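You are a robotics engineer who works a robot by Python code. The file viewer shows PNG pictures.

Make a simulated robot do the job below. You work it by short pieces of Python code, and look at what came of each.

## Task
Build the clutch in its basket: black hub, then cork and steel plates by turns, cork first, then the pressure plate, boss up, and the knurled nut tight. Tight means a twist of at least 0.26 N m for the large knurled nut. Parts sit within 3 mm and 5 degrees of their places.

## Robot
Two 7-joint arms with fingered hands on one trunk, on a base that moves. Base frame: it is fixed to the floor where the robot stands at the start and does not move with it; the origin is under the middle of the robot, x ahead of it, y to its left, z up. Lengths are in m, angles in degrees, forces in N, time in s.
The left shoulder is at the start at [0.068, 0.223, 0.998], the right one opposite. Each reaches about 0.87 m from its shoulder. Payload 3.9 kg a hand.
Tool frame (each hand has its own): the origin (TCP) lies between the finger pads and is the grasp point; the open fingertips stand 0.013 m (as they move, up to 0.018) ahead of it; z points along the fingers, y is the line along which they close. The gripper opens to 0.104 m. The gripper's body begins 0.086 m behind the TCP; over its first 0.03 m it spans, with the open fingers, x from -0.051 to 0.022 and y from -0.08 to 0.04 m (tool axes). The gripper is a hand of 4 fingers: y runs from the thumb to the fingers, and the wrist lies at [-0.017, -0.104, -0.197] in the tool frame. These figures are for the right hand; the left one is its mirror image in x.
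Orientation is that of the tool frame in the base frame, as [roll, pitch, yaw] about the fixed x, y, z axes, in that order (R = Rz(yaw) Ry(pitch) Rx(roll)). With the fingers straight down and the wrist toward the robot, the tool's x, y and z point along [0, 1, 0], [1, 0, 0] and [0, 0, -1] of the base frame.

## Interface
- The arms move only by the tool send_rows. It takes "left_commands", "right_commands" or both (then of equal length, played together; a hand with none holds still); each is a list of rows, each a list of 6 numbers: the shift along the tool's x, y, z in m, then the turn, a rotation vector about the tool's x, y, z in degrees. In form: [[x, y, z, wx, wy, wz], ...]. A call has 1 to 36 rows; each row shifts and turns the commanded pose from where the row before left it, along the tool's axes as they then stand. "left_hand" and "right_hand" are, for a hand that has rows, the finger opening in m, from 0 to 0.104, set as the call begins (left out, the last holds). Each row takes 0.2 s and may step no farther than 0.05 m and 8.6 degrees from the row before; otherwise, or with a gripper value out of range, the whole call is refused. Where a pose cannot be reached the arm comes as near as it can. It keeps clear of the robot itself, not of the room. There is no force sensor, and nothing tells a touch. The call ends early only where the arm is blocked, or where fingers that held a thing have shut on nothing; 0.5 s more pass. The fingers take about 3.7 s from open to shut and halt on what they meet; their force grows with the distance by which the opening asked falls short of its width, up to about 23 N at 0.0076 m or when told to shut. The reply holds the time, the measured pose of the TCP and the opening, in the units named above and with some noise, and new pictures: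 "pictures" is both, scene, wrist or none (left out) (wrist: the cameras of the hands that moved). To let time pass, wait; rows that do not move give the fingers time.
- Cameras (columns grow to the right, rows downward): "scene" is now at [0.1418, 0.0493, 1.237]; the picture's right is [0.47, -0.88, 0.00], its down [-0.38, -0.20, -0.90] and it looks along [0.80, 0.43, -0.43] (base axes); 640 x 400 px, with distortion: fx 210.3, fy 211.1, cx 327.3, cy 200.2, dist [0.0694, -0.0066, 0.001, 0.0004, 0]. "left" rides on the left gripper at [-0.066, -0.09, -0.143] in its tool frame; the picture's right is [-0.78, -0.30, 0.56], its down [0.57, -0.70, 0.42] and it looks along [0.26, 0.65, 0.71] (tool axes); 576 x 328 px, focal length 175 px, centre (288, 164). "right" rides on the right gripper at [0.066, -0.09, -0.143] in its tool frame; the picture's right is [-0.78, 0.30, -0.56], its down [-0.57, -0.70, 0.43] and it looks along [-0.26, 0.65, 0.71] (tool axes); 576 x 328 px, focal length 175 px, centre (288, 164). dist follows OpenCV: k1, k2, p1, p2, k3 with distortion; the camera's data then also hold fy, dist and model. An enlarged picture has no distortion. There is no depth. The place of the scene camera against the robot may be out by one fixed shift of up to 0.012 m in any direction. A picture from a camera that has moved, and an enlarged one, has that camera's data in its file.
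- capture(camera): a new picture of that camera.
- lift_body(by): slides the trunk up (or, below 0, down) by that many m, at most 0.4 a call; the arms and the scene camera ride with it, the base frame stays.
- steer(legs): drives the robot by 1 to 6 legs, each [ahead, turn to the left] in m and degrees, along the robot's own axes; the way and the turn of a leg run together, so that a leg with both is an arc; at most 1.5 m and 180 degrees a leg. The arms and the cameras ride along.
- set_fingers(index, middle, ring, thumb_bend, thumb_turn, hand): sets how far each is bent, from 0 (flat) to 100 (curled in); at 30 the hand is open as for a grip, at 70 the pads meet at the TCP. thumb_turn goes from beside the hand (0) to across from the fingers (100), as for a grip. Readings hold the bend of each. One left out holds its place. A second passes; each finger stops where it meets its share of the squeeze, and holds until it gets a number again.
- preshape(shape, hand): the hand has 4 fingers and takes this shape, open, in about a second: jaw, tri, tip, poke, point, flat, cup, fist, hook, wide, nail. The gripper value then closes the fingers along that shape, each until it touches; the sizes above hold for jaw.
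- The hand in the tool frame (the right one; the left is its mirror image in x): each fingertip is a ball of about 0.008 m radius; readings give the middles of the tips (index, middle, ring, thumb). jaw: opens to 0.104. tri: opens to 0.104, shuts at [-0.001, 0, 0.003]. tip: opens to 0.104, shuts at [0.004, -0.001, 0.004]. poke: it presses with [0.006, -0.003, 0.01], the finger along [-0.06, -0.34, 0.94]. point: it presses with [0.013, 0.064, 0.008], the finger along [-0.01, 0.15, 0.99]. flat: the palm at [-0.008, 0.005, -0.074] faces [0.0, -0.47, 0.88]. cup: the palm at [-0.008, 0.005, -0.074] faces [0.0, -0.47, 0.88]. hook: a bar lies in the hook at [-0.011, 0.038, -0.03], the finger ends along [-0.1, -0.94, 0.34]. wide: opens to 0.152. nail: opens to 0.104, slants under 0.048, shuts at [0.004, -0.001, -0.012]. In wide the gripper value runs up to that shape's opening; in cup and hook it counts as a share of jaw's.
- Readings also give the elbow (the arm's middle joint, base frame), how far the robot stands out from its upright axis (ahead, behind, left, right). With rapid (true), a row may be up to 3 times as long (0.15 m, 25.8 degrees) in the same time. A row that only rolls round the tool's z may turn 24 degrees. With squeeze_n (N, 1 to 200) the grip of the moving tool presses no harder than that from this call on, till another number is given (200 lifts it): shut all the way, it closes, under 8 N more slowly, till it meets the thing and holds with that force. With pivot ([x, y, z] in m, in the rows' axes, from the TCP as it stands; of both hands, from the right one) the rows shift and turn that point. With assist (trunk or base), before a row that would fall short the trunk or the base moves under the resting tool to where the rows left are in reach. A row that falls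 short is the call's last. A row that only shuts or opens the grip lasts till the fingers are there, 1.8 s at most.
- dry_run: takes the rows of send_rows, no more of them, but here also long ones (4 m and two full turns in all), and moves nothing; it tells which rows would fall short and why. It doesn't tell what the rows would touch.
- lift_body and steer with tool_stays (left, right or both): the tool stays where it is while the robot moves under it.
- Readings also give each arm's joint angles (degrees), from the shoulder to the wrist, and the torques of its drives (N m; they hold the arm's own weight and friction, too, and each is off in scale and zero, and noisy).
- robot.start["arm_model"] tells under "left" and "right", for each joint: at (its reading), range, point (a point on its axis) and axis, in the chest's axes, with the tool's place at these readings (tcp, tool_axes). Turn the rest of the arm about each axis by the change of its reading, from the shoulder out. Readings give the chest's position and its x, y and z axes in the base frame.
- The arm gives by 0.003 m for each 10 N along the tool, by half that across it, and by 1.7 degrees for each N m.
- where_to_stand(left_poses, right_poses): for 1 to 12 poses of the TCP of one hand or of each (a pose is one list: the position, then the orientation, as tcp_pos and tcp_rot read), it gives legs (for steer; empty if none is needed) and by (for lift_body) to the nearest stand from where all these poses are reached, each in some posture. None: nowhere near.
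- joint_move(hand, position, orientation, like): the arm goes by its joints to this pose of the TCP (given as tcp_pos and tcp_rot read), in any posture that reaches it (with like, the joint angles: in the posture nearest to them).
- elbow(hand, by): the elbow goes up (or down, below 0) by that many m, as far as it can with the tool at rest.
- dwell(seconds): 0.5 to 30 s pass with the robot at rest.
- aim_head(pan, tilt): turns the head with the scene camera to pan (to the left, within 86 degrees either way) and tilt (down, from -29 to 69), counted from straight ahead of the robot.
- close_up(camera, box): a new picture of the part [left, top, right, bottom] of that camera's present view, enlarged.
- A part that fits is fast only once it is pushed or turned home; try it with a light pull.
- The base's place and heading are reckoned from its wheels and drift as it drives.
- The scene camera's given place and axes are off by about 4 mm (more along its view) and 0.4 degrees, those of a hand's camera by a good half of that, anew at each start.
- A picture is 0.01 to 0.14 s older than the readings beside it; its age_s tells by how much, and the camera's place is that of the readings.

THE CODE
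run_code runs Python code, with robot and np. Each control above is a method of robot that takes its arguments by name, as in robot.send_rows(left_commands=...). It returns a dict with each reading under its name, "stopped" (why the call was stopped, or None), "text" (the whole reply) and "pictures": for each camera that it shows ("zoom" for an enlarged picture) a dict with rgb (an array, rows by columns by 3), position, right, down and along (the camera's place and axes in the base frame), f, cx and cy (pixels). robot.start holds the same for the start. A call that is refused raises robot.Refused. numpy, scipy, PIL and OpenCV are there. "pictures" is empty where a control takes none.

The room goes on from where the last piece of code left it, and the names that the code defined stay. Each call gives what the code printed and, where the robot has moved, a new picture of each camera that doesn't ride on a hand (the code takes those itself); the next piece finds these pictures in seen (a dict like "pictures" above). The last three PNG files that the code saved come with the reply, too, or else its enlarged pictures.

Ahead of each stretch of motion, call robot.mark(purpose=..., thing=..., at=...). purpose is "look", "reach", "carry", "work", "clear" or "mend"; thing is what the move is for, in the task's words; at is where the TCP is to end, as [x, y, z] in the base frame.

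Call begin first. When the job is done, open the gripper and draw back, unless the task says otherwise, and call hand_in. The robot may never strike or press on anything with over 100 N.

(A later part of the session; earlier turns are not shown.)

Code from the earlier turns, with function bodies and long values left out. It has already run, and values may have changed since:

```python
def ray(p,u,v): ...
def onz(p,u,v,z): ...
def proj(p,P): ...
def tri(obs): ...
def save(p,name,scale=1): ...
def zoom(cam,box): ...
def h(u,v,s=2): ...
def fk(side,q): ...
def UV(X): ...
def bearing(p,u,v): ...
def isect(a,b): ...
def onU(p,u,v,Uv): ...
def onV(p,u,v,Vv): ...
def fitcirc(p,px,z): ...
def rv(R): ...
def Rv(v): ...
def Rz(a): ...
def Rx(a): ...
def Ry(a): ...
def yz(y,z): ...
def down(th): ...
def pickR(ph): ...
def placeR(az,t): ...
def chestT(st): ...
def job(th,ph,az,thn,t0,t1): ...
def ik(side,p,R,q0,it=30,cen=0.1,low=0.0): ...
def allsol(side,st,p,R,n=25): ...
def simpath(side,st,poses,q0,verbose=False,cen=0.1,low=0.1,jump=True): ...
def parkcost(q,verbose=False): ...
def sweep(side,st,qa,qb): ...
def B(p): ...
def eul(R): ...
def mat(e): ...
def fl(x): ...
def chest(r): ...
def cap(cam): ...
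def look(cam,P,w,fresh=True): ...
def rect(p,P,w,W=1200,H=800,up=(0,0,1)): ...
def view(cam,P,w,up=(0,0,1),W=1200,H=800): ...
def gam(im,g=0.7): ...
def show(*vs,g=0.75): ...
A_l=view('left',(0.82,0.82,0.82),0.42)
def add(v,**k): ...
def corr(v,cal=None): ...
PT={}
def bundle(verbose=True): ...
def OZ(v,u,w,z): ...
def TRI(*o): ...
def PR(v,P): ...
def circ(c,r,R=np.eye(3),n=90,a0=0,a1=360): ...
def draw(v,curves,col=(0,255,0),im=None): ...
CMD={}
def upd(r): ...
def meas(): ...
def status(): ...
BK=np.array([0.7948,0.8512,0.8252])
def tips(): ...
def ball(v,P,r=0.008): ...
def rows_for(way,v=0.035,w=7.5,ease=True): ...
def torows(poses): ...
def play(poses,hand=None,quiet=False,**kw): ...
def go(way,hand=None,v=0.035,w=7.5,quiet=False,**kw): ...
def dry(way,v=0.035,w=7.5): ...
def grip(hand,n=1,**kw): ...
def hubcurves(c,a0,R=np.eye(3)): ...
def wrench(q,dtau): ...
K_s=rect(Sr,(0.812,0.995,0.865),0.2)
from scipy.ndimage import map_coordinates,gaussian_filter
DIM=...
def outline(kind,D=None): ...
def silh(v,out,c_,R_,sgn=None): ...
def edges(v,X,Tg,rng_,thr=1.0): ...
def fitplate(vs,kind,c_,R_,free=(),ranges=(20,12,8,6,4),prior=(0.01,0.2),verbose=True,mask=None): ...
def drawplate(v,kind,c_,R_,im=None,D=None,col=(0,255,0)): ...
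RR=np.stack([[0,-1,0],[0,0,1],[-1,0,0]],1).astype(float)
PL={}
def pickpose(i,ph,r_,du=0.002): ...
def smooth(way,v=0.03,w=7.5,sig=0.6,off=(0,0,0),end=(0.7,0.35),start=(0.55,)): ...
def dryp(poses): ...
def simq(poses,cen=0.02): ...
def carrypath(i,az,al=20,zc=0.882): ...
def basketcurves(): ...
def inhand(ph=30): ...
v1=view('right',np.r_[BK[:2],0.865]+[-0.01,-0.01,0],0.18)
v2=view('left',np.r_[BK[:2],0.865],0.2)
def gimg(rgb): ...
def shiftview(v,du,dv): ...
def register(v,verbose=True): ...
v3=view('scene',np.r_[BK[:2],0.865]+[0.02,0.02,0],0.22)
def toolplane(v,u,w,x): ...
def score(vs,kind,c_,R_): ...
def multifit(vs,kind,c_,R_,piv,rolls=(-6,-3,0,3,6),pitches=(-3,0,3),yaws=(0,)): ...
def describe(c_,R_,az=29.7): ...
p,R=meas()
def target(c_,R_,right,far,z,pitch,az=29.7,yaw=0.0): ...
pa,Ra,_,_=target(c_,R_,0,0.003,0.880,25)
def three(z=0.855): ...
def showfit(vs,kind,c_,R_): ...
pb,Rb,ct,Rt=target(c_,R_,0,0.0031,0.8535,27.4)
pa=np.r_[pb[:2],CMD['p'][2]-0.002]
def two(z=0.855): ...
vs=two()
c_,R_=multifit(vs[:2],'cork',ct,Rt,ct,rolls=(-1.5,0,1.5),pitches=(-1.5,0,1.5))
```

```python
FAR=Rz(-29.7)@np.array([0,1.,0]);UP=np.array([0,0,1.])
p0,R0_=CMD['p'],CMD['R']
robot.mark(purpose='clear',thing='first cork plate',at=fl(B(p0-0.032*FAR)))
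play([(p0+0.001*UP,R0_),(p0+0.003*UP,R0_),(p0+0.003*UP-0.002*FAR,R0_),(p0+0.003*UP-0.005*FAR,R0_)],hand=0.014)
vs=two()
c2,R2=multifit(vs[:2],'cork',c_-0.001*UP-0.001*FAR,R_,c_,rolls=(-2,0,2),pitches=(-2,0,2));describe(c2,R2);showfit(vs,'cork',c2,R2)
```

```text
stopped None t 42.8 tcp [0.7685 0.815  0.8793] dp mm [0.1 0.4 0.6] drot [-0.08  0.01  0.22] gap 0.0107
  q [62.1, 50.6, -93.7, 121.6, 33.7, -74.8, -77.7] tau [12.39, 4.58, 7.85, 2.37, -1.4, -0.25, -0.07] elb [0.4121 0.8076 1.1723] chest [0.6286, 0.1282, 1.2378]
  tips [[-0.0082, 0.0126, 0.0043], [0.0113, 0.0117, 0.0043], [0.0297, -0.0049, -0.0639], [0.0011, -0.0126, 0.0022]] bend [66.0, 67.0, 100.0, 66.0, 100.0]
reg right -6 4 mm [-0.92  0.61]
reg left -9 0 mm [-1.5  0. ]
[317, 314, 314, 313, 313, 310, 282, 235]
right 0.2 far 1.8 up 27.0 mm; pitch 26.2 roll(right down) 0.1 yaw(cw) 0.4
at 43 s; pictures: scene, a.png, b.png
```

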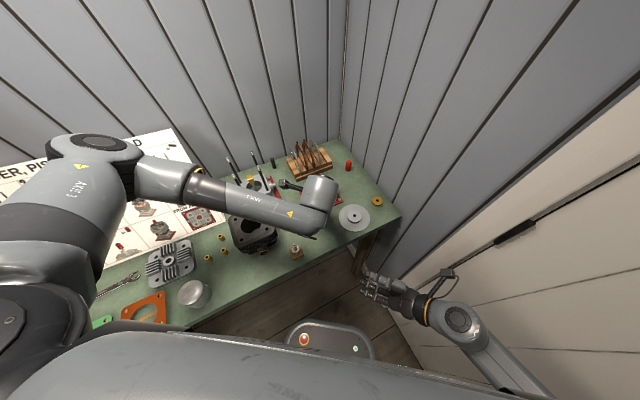

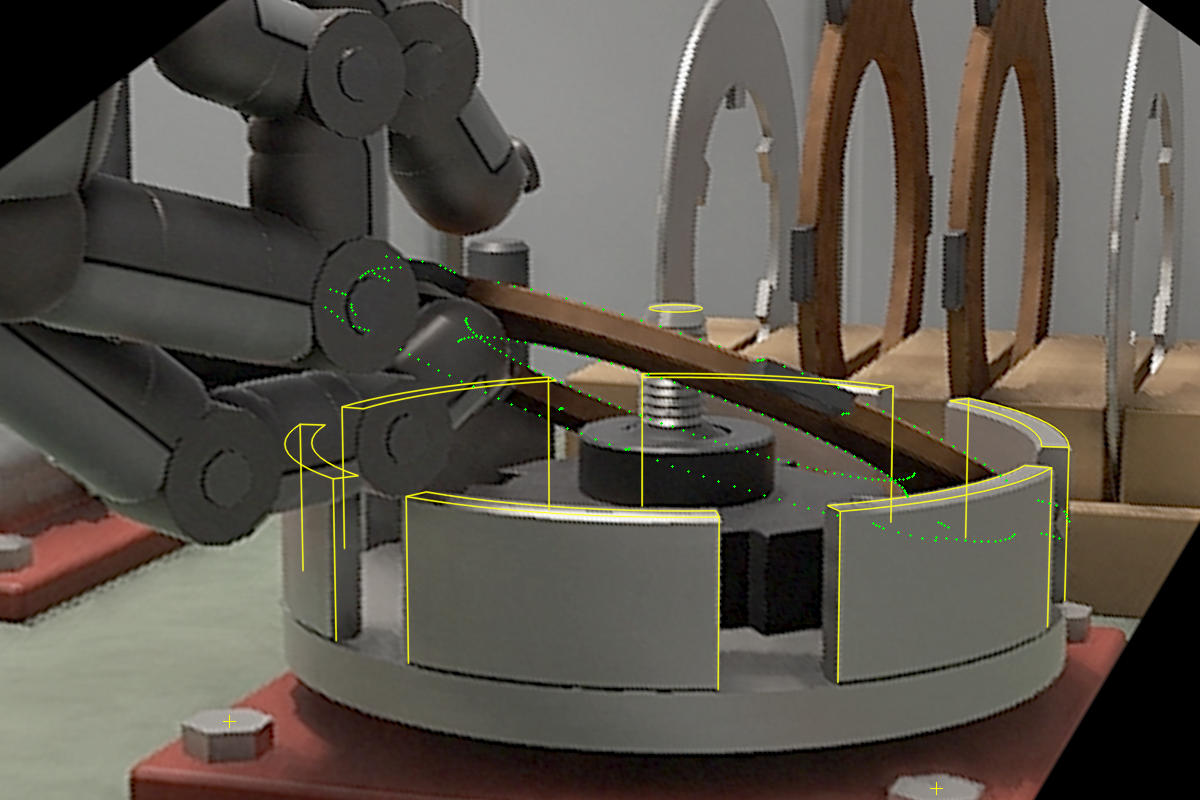

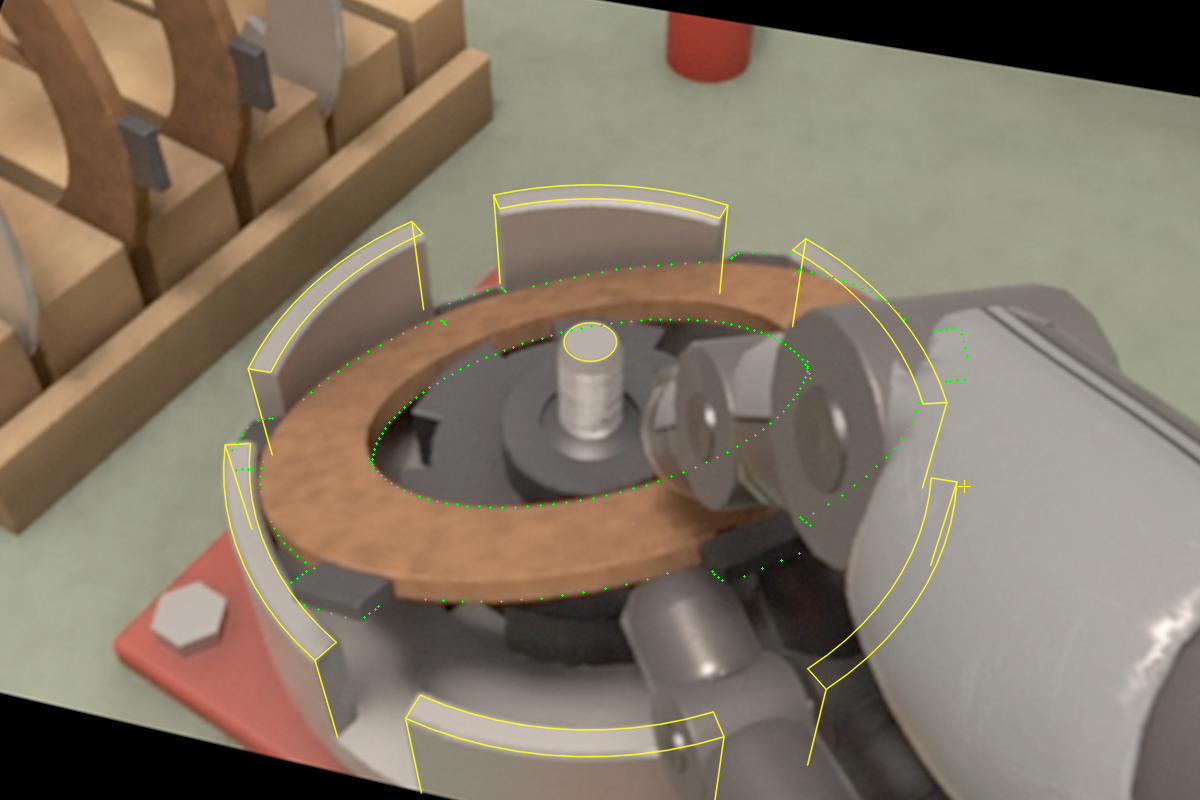

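```python
play([(p0+dz*UP-ds*FAR,R0_) for ds,dz in [(0.010,0.003),(0.015,0.002),(0.020,0.002),(0.026,0.003),(0.031,0.006)]])
vs=three(0.84)
cf=BK+[0,0,0.002];Rf=Rz(-29.7+30)
showfit(vs,'cork',cf,Rf)
```

```text
stopped None t 44.3 tcp [0.7556 0.7912 0.881 ] dp mm [ 0.1 -0.7 -0.7] drot [-0.08  0.01  0.22] gap 0.0145
  q [61.1, 51.3, -94.6, 125.9, 31.6, -77.6, -75.0] tau [12.83, 3.78, 7.71, 2.84, -1.19, -0.19, -0.15] elb [0.4064 0.8102 1.1662] chest [0.6286, 0.1282, 1.2378]
  tips [[-0.0079, 0.015, 0.0052], [0.0107, 0.0144, 0.0043], [0.0302, -0.007, -0.0552], [-0.0004, -0.0151, 0.0016]] bend [65.0, 65.0, 96.0, 64.0, 100.0]
reg right -5 4 mm [-0.76  0.61]
reg left -4 -6 mm [-0.63 -0.95]
reg scene 0 0 mm [0. 0.]
at 44 s; pictures: scene, a.png, b.png, c.png
```

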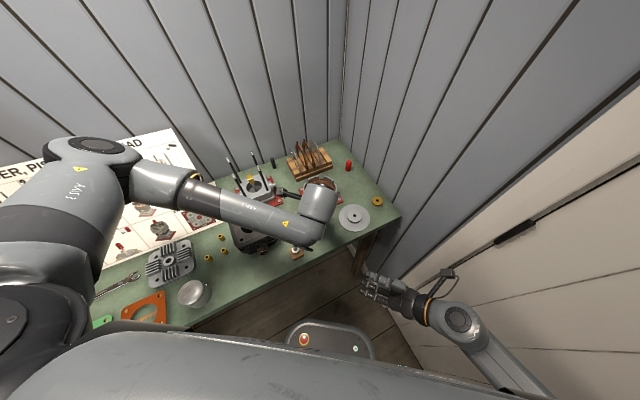

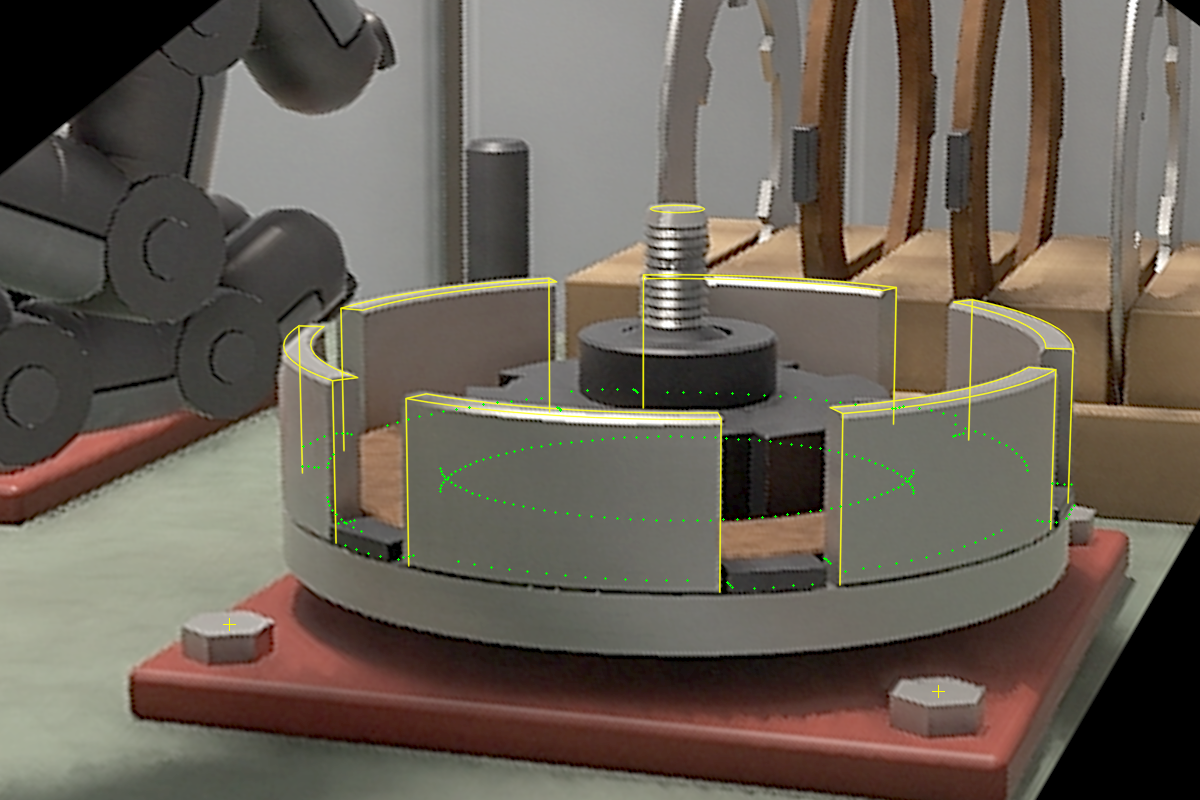

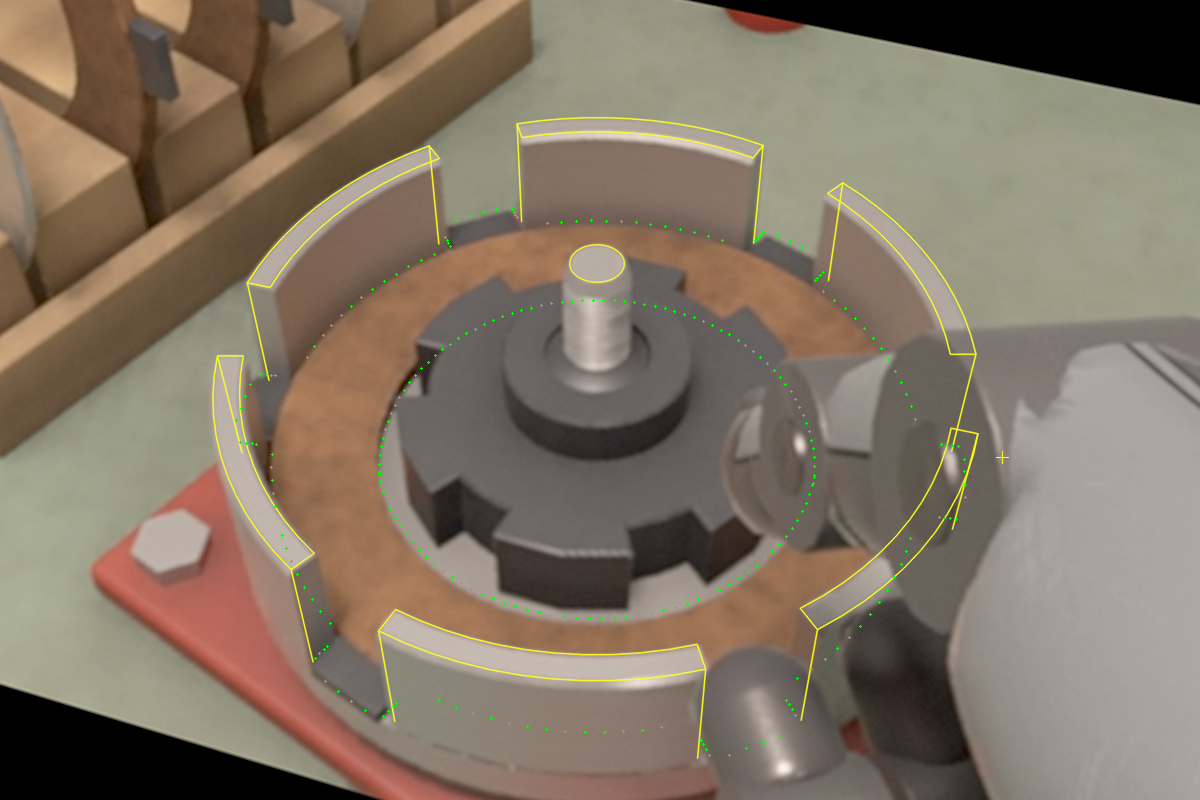

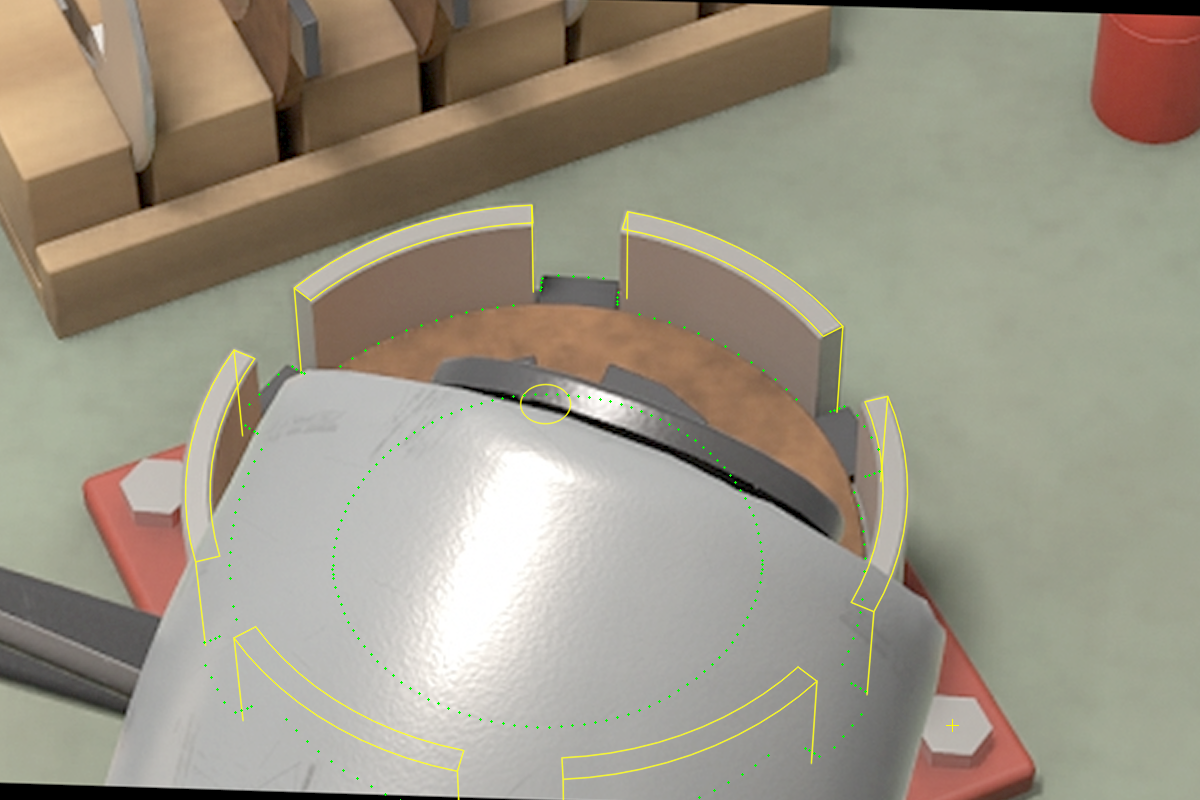

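```python
def pickR2(ph,beta,rev=False):
    R=yz([-1 if rev else 1,0,0],[0,np.sin(np.radians(ph)),-np.cos(np.radians(ph))]);return R@Rx(beta)
print(pickR2(0,20))
for ph in (0,60):
    R=pickR2(ph,22,True);rad=np.array([0,-np.sin(np.radians(ph)),np.cos(np.radians(ph))]);p=PL[1][0]+rad*0.05
    ps=smooth([(CMD['p']+[0,0,0.04],CMD['R']),(p+rad*0.04,R),(p,R),(p+[0,0,0.045],pickR2(ph,0,True))]);dryp(ps);print(simq(ps,0.1)[[5,-8,-5,-1]])
G_s=view('scene',(0.847,1.003,0.865),0.16);G_l=view('left',(0.77,1.0,0.865),0.2);G_r=view('right',(0.80,1.0,0.87),0.16)
show(G_s,G_l,G_r,g=0.9)
```

```text
[[ 0.      0.9397 -0.342 ]
 [ 1.      0.      0.    ]
 [ 0.     -0.342  -0.9397]]
16 left hand would fall short: row 10, 11, 12, 13, 14, 15 (row 10: joint 7 at its end (1 is at the shoulder); short by 0.006 m and 2.0 degrees; the last pose is in reach with the trunk moved by -0.05 m; with assist the robot looks for a place from which the rows are in reach)
[[  74.      61.     -87.     115.      72.     -71.    -129.       0.       0.39     0.82     1.25 ]
 [  79.      55.     -87.      94.      88.     -79.    -165.       0.       0.43     0.82     1.26 ]
 [  77.      50.     -85.      86.      82.     -87.    -172.       0.075    0.45     0.82     1.24 ]
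 [  84.      40.     -92.      74.      89.    -105.    -172.       0.097    0.51     0.81     1.25 ]]
16 every row is in reach
[[  75.     45.   -101.    117.     44.    -91.   -100.      0.      0.46    0.81    1.21]
 [  80.     39.   -110.    107.     45.    -95.   -114.      0.      0.5     0.81    1.22]
 [  82.     32.   -120.     95.     43.    -94.   -127.      0.      0.53    0.8     1.22]
 [  85.     21.   -116.     76.     64.   -106.   -135.      0.      0.58    0.77    1.22]]
at 44 s; pictures: scene, a.png, b.png, c.png
```

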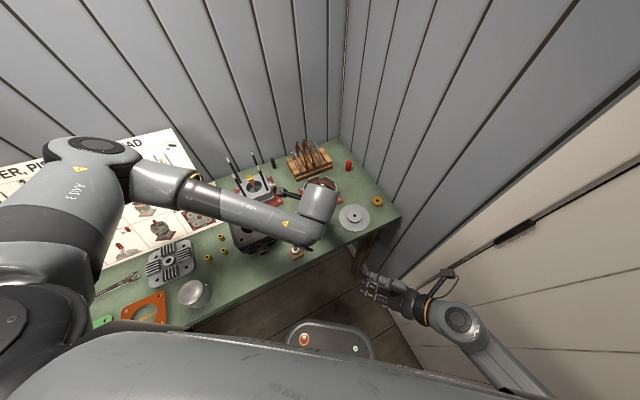

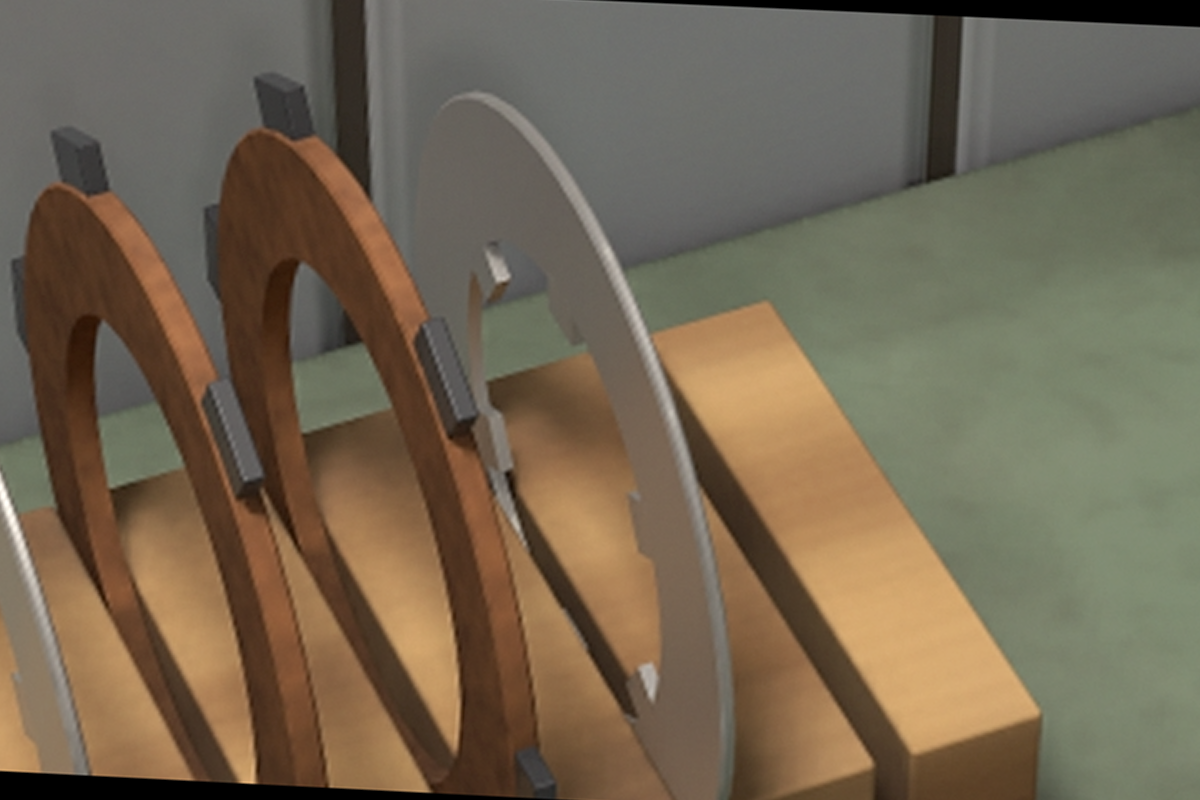

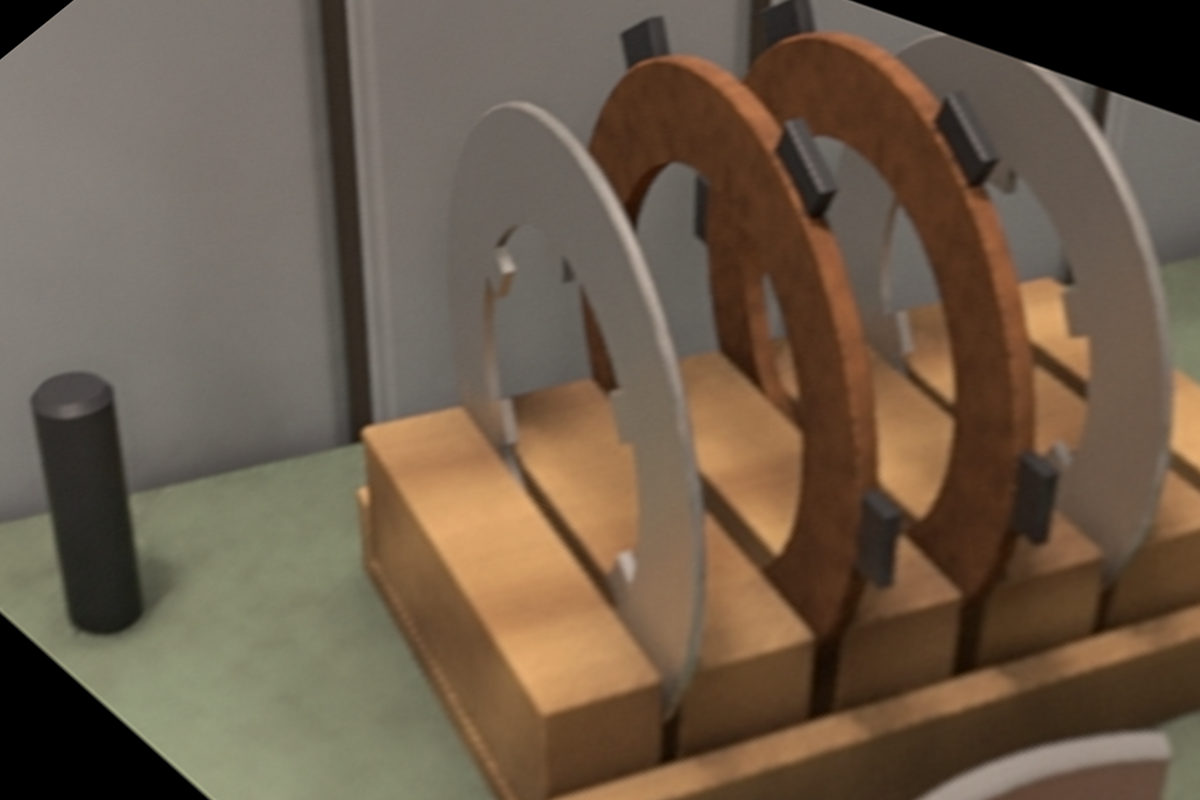

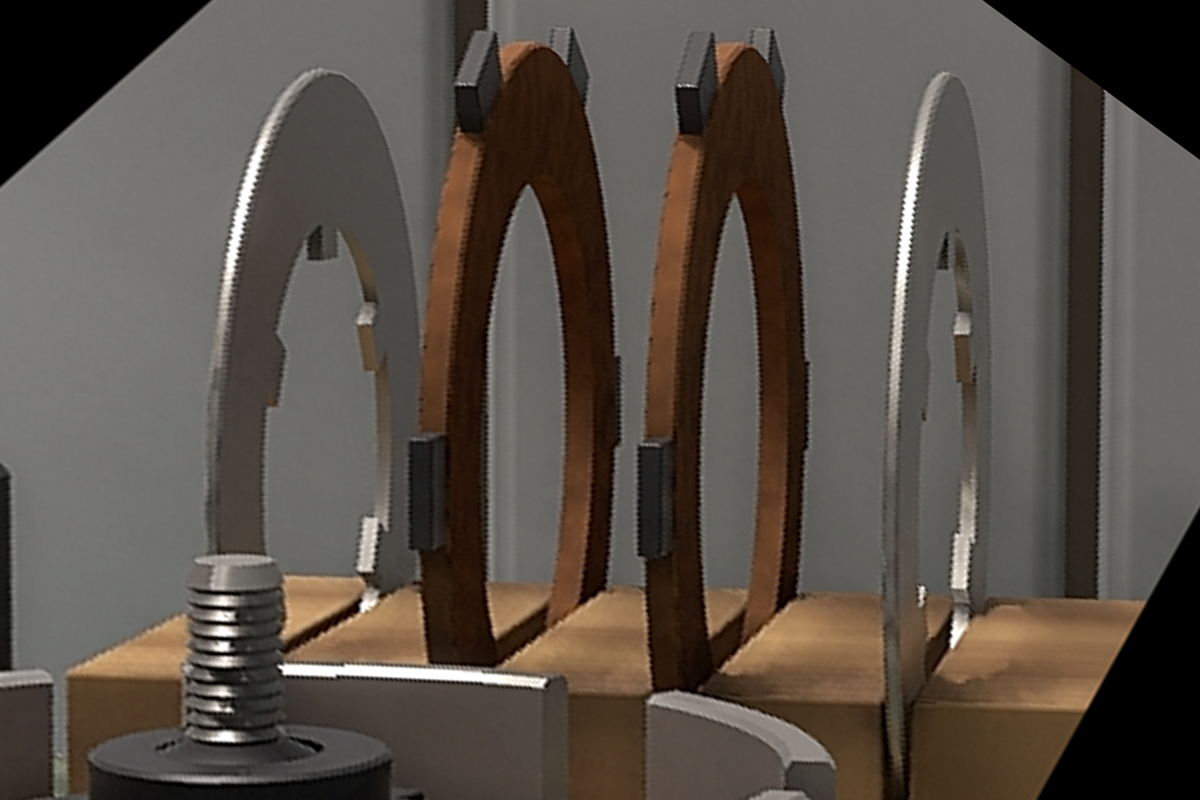

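```python
shiftview(G_r,-0.00076*G_r['f']/0.42,0.0006*G_r['f']/0.42)
# register the left view on cork plate 2
best=max([(score([dict(G_l,cx=G_l['cx']+du,cy=G_l['cy']+dv,g=0,sm=G_l.setdefault('sm',gaussian_filter(255*(G_l['rgb']/255.)**0.6,(1.5,1.5,0))))],'cork',*PL[2]),du,dv) for du in range(-14,15,2) for dv in range(-14,15,2)]);print(best)
G_l['cx']+=best[1];G_l['cy']+=best[2]
ims=[None]*3
for i in (1,4):
    c0=np.array([0.7628+0.028*(i-1),1.003,0.8585])
    c_,R_,D=fitplate([G_s if i==4 else K_s,G_l,G_r,A_l],'steel',c0,RR@Rz(30),free=('ro','ri','rt','wt'),mask=lambda X:X[:,2]>0.84,ranges=(10,8,6,4))
    PL[i]=(c_,R_);print('turn',np.degrees(rv((RR@Rz(30)).T@R_)))
    for j,v in enumerate((G_s,G_l,G_r)):ims[j]=drawplate(v,'steel',c_,R_,ims[j],D)
show(*ims)
P=np.array([OZ(vs[1],u,v,BK[2]+0.0143) for u,v in [(496,535),(632,554),(708,536),(429,488),(395,399),(419,343),(499,277),(685,270),(748,308)]]);d=P-BK
print(np.degrees(np.arctan2(d[:,0],d[:,1]))%60,np.linalg.norm(d[:,:2],axis=1))
```

```text
(np.float64(153.04977088445952), -2, -6)
steel c [0.7627 1.0021 0.8599] n [-1.     -0.0068  0.0028] Y [-0.001   0.5035  0.864 ] inl 511 / 1080 {'ro': np.float64(0.0527), 'ri': np.float64(0.0332), 'rt': np.float64(0.0278), 'wt': np.float64(0.008)}
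turn [0.0553 0.4192 0.2302]
steel c [0.8466 1.0028 0.8597] n [-1.     -0.008   0.0048] Y [0.     0.505  0.8631] inl 486 / 1080 {'ro': np.float64(0.0526), 'ri': np.float64(0.0333), 'rt': np.float64(0.028), 'wt': np.float64(0.008)}
turn [-0.0039  0.5356  0.3318]
[19.5736 42.5325 21.7449 44.5219 19.698  42.8148 20.0022 19.763  44.5098] [0.032  0.0322 0.0329 0.032  0.0321 0.0313 0.0316 0.0324 0.0319]
at 44 s; pictures: a.png, b.png, c.png
```

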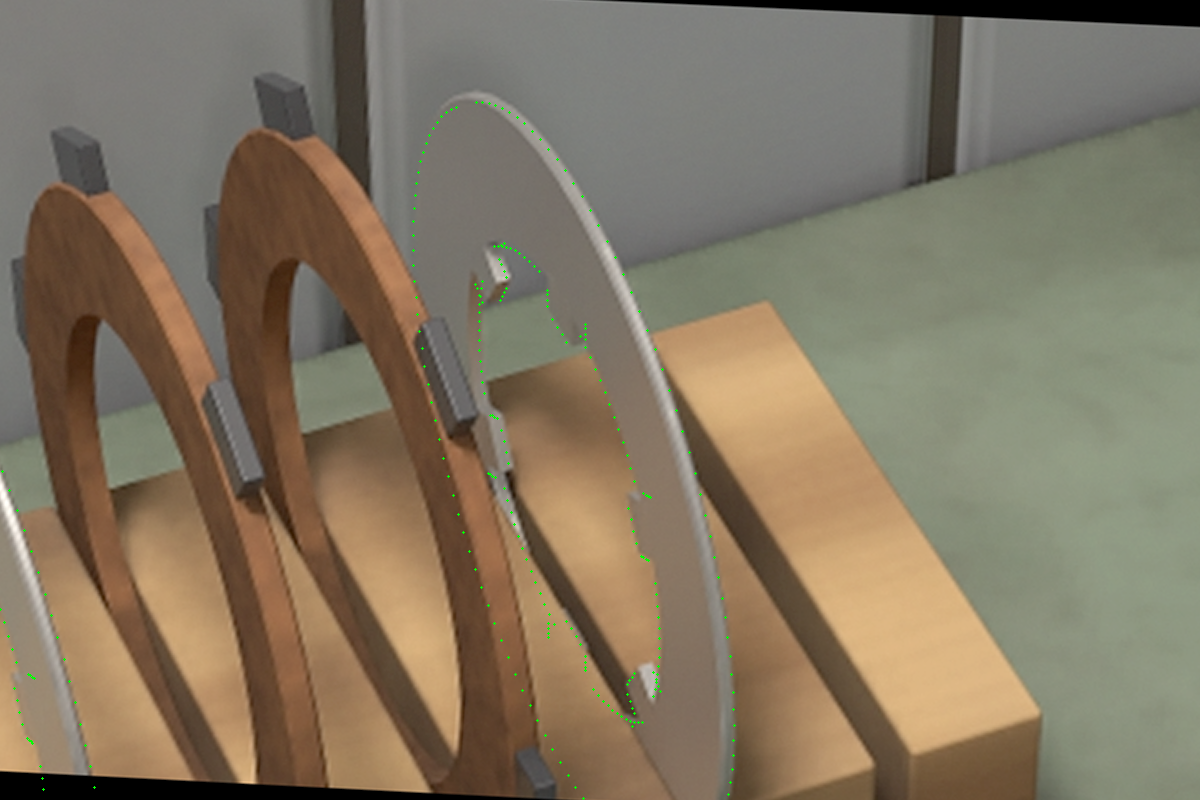

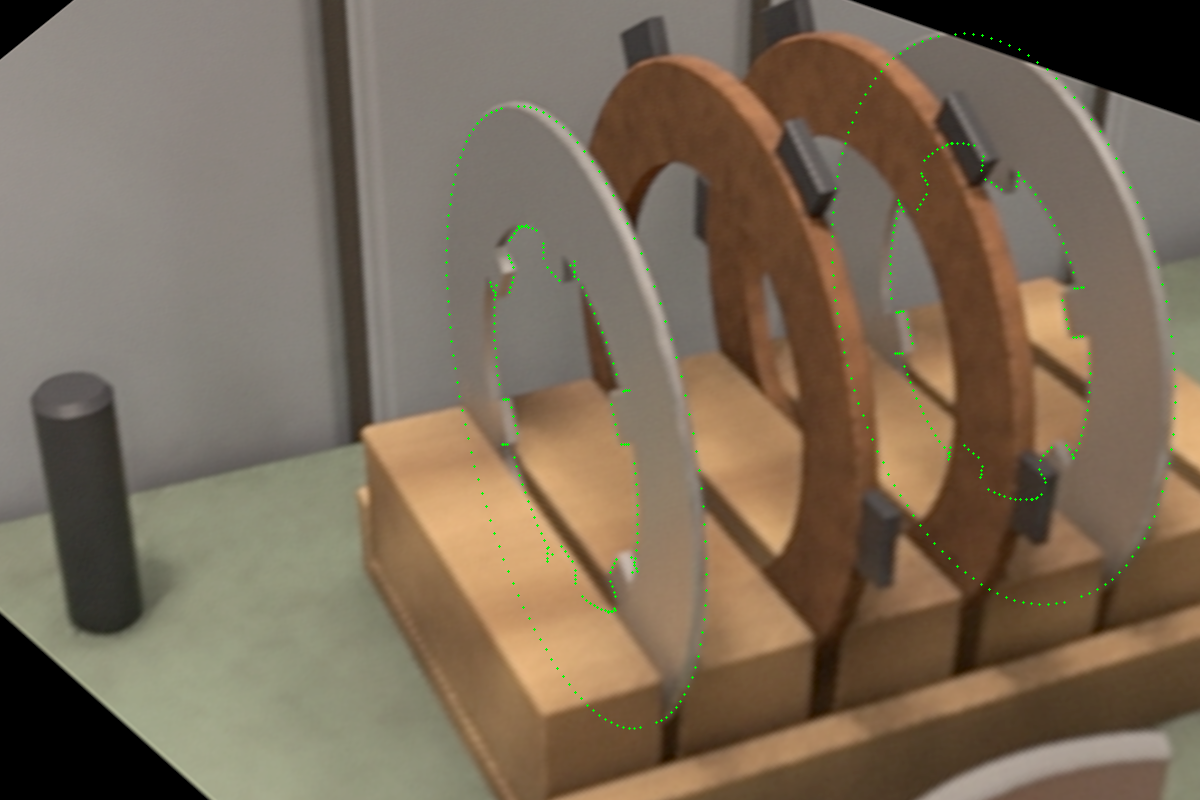

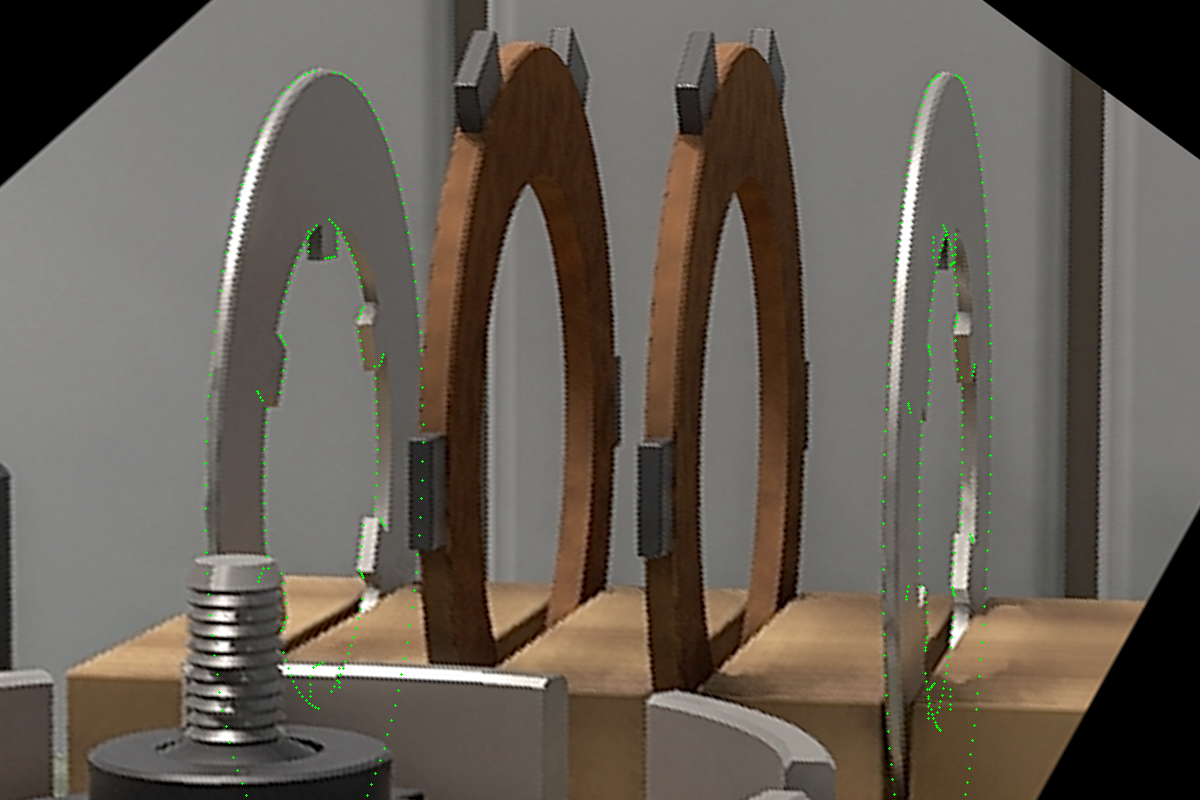

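```python
DIM['steel'].update(ro=0.053,ri=0.033,rt=0.028,wt=0.008)
PL[4]=(np.array([0.8468,1.0028,0.8598]),RR@Rz(30));PL[1]=(np.array([0.7628,1.0024,0.8598]),RR@Rz(30))
def radial(ph): return np.array([0,-np.sin(np.radians(ph)),np.cos(np.radians(ph))])
def pick2(i,ph,beta,r_,dl,rev=False):
    R=pickR2(ph,beta,rev);return PL[i][0]+radial(ph)*r_+[-dl if rev else dl,0,0]-0.0012*R[:,0],R
pg,Rg=pick2(4,60,18,0.0505,0.001)
p0,R0_=CMD['p'],CMD['R'];w=rv(Rg@R0_.T)
ps=smooth([(p0+[0.002,0.003,0.03],Rv(0.15*w)@R0_),(pg+radial(60)*0.055,Rg),(pg+radial(60)*0.018,Rg)],v=0.025)
dryp(ps);print(simq(ps)[::3])
robot.mark(purpose='reach',thing='first steel plate',at=fl(B(pg)))
play(ps)
T=tips();print(T)
v1=view('right',(0.84,0.96,0.89),0.14);v2=view('left',(0.845,0.97,0.88),0.15)
show(*[drawplate(v,'steel',*PL[4],im=draw(v,[ball(v,t) for t in T])) for v in (v1,v2)],g=0.6)
```

```text
18 every row is in reach
[[ 60.    52.   -94.   127.    30.   -77.   -72.     0.     0.4    0.81   1.17]
 [ 56.    52.   -88.   126.    21.   -77.   -54.     0.     0.39   0.8    1.15]
 [ 50.    48.   -83.   119.    12.   -75.   -37.     0.     0.4    0.79   1.12]
 [ 46.    43.   -78.   110.     2.   -74.   -20.     0.     0.41   0.78   1.1 ]
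 [ 44.    35.   -73.   100.    -6.   -75.    -3.     0.     0.43   0.76   1.07]
 [ 43.    28.   -69.    87.   -12.   -74.    14.     0.     0.46   0.74   1.06]]
stopped None t 48.4 tcp [0.8502 0.9424 0.8934] dp mm [ 2.4 -0.4  0.4] drot [-0.    0.1   0.17] gap 0.0152
  q [45.0, 27.7, -69.5, 82.0, -11.3, -70.6, 15.7] tau [15.31, 3.06, 7.54, 4.12, -1.43, 0.04, -0.07] elb [0.4685 0.7466 1.0622] chest [0.6288, 0.1295, 1.2366]
  tips [[-0.0079, 0.015, 0.0052], [0.0107, 0.0144, 0.0043], [0.0298, -0.0073, -0.0541], [-0.0004, -0.0151, 0.0016]] bend [65.0, 65.0, 95.0, 64.0, 100.0]
[[0.8628 0.9468 0.8817]
 [0.8625 0.9552 0.8984]
 [0.8601 0.9109 0.946 ]
 [0.8353 0.9395 0.8947]]
at 48 s; pictures: scene, a.png, b.png
```

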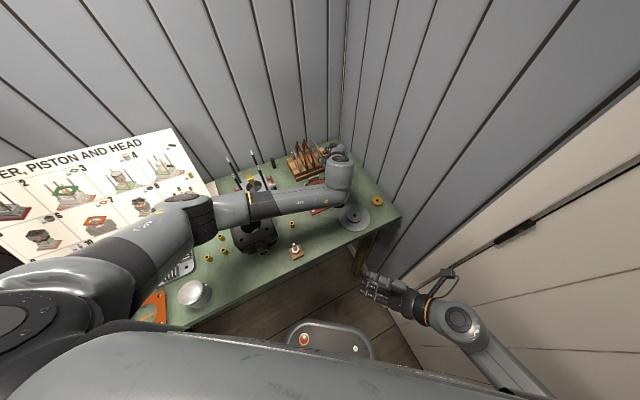

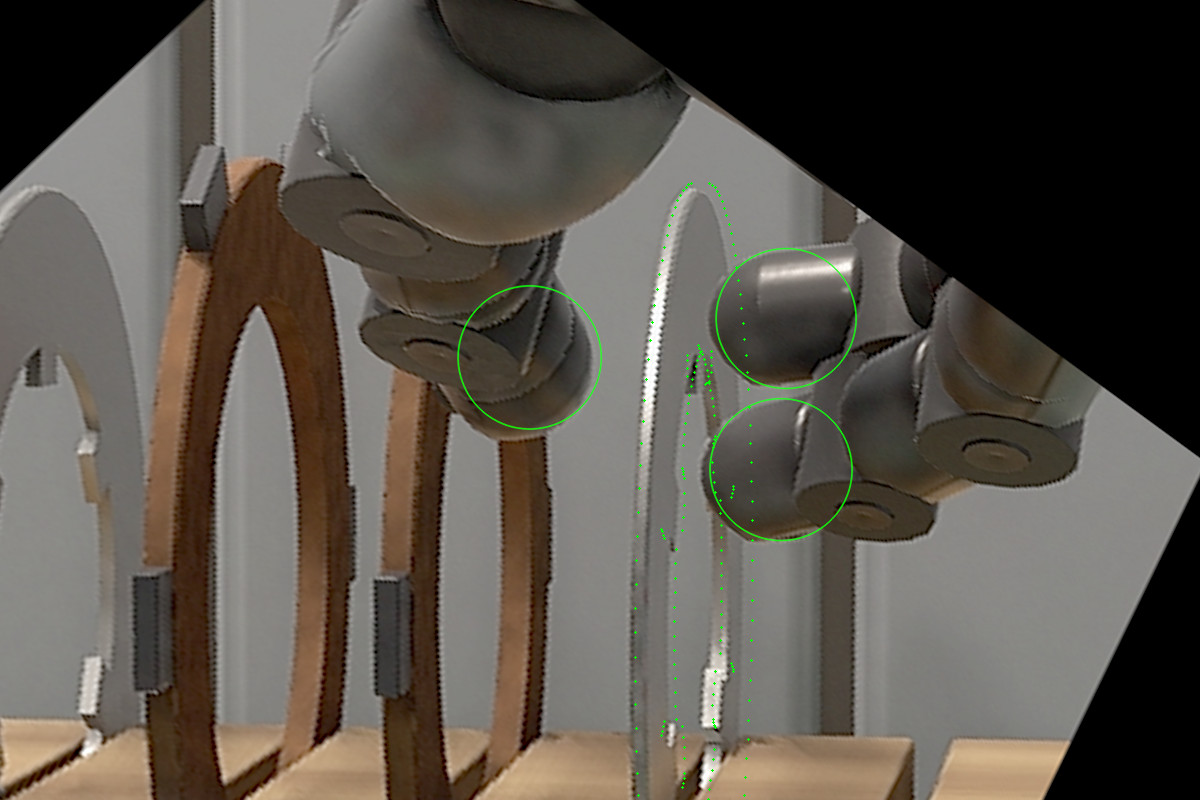

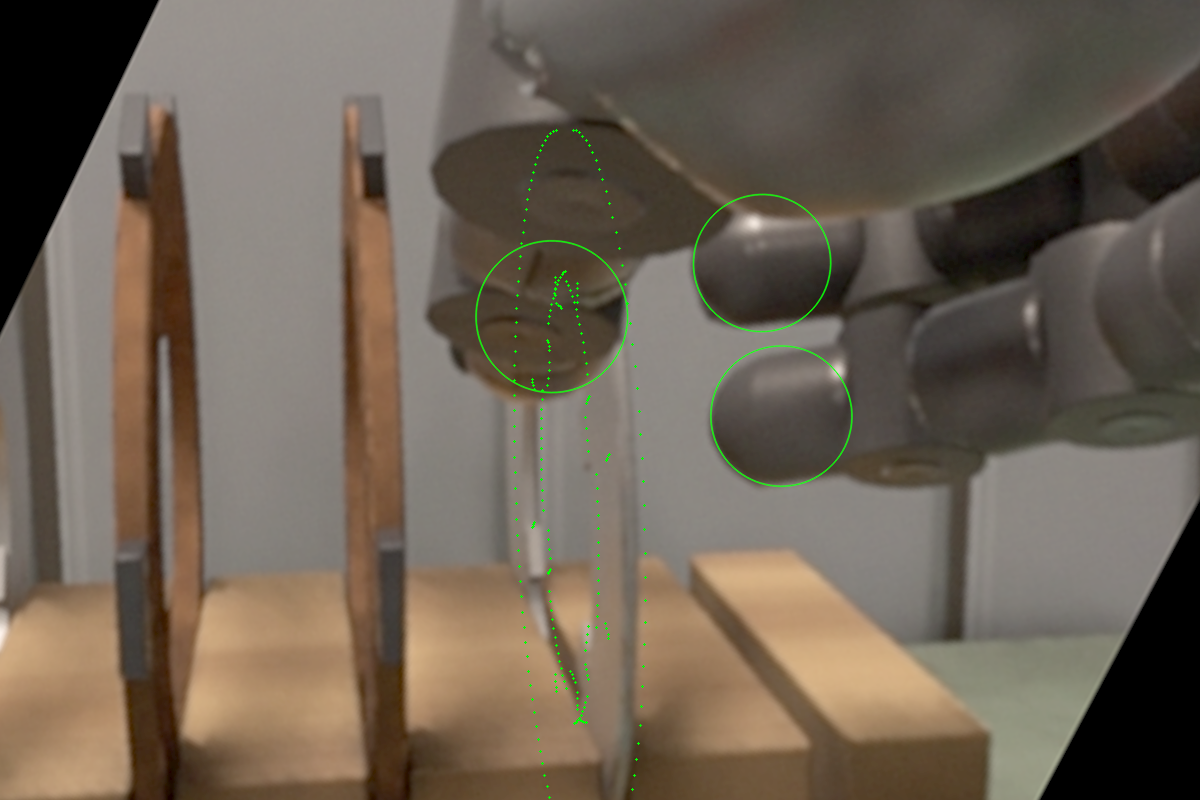

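```python
pg=pg+[-0.0005,0,0]
go([(pg,Rg)],v=0.01,quiet=True)
grip(0.0,squeeze_n=20)
T=tips();print(T,np.linalg.norm((T-PL[4][0])[:,1:],axis=1))
v1=view('right',(0.84,0.96,0.88),0.16);v2=view('left',(0.845,0.97,0.87),0.16)
show(*[drawplate(v,'steel',*PL[4],im=draw(v,[ball(v,t) for t in T])) for v in (v1,v2)],g=0.6)
```

```text
stopped None t 50.5 tcp [0.8485 0.9571 0.8842] dp mm [ 1.2 -1.3  0.2] drot [0.   0.25 0.23] gap 0.0001
  q [45.2, 27.6, -69.5, 78.7, -11.4, -67.4, 16.3] tau [15.73, 3.08, 7.48, 3.67, -1.36, -0.03, -0.02] elb [0.4676 0.7475 1.0618] chest [0.6288, 0.1296, 1.2366]
  tips [[-0.0071, 0.0056, 0.0039], [0.011, 0.0065, 0.0033], [0.0306, -0.0076, -0.056], [-0.0004, -0.008, 0.0031]] bend [70.0, 71.0, 96.0, 70.0, 100.0]
[[0.8525 0.9583 0.8753]
 [0.8536 0.9671 0.8911]
 [0.8589 0.9243 0.9385]
 [0.8399 0.9573 0.8837]] [0.0471 0.0475 0.1111 0.0514]
at 51 s; pictures: scene, a.png, b.png
```

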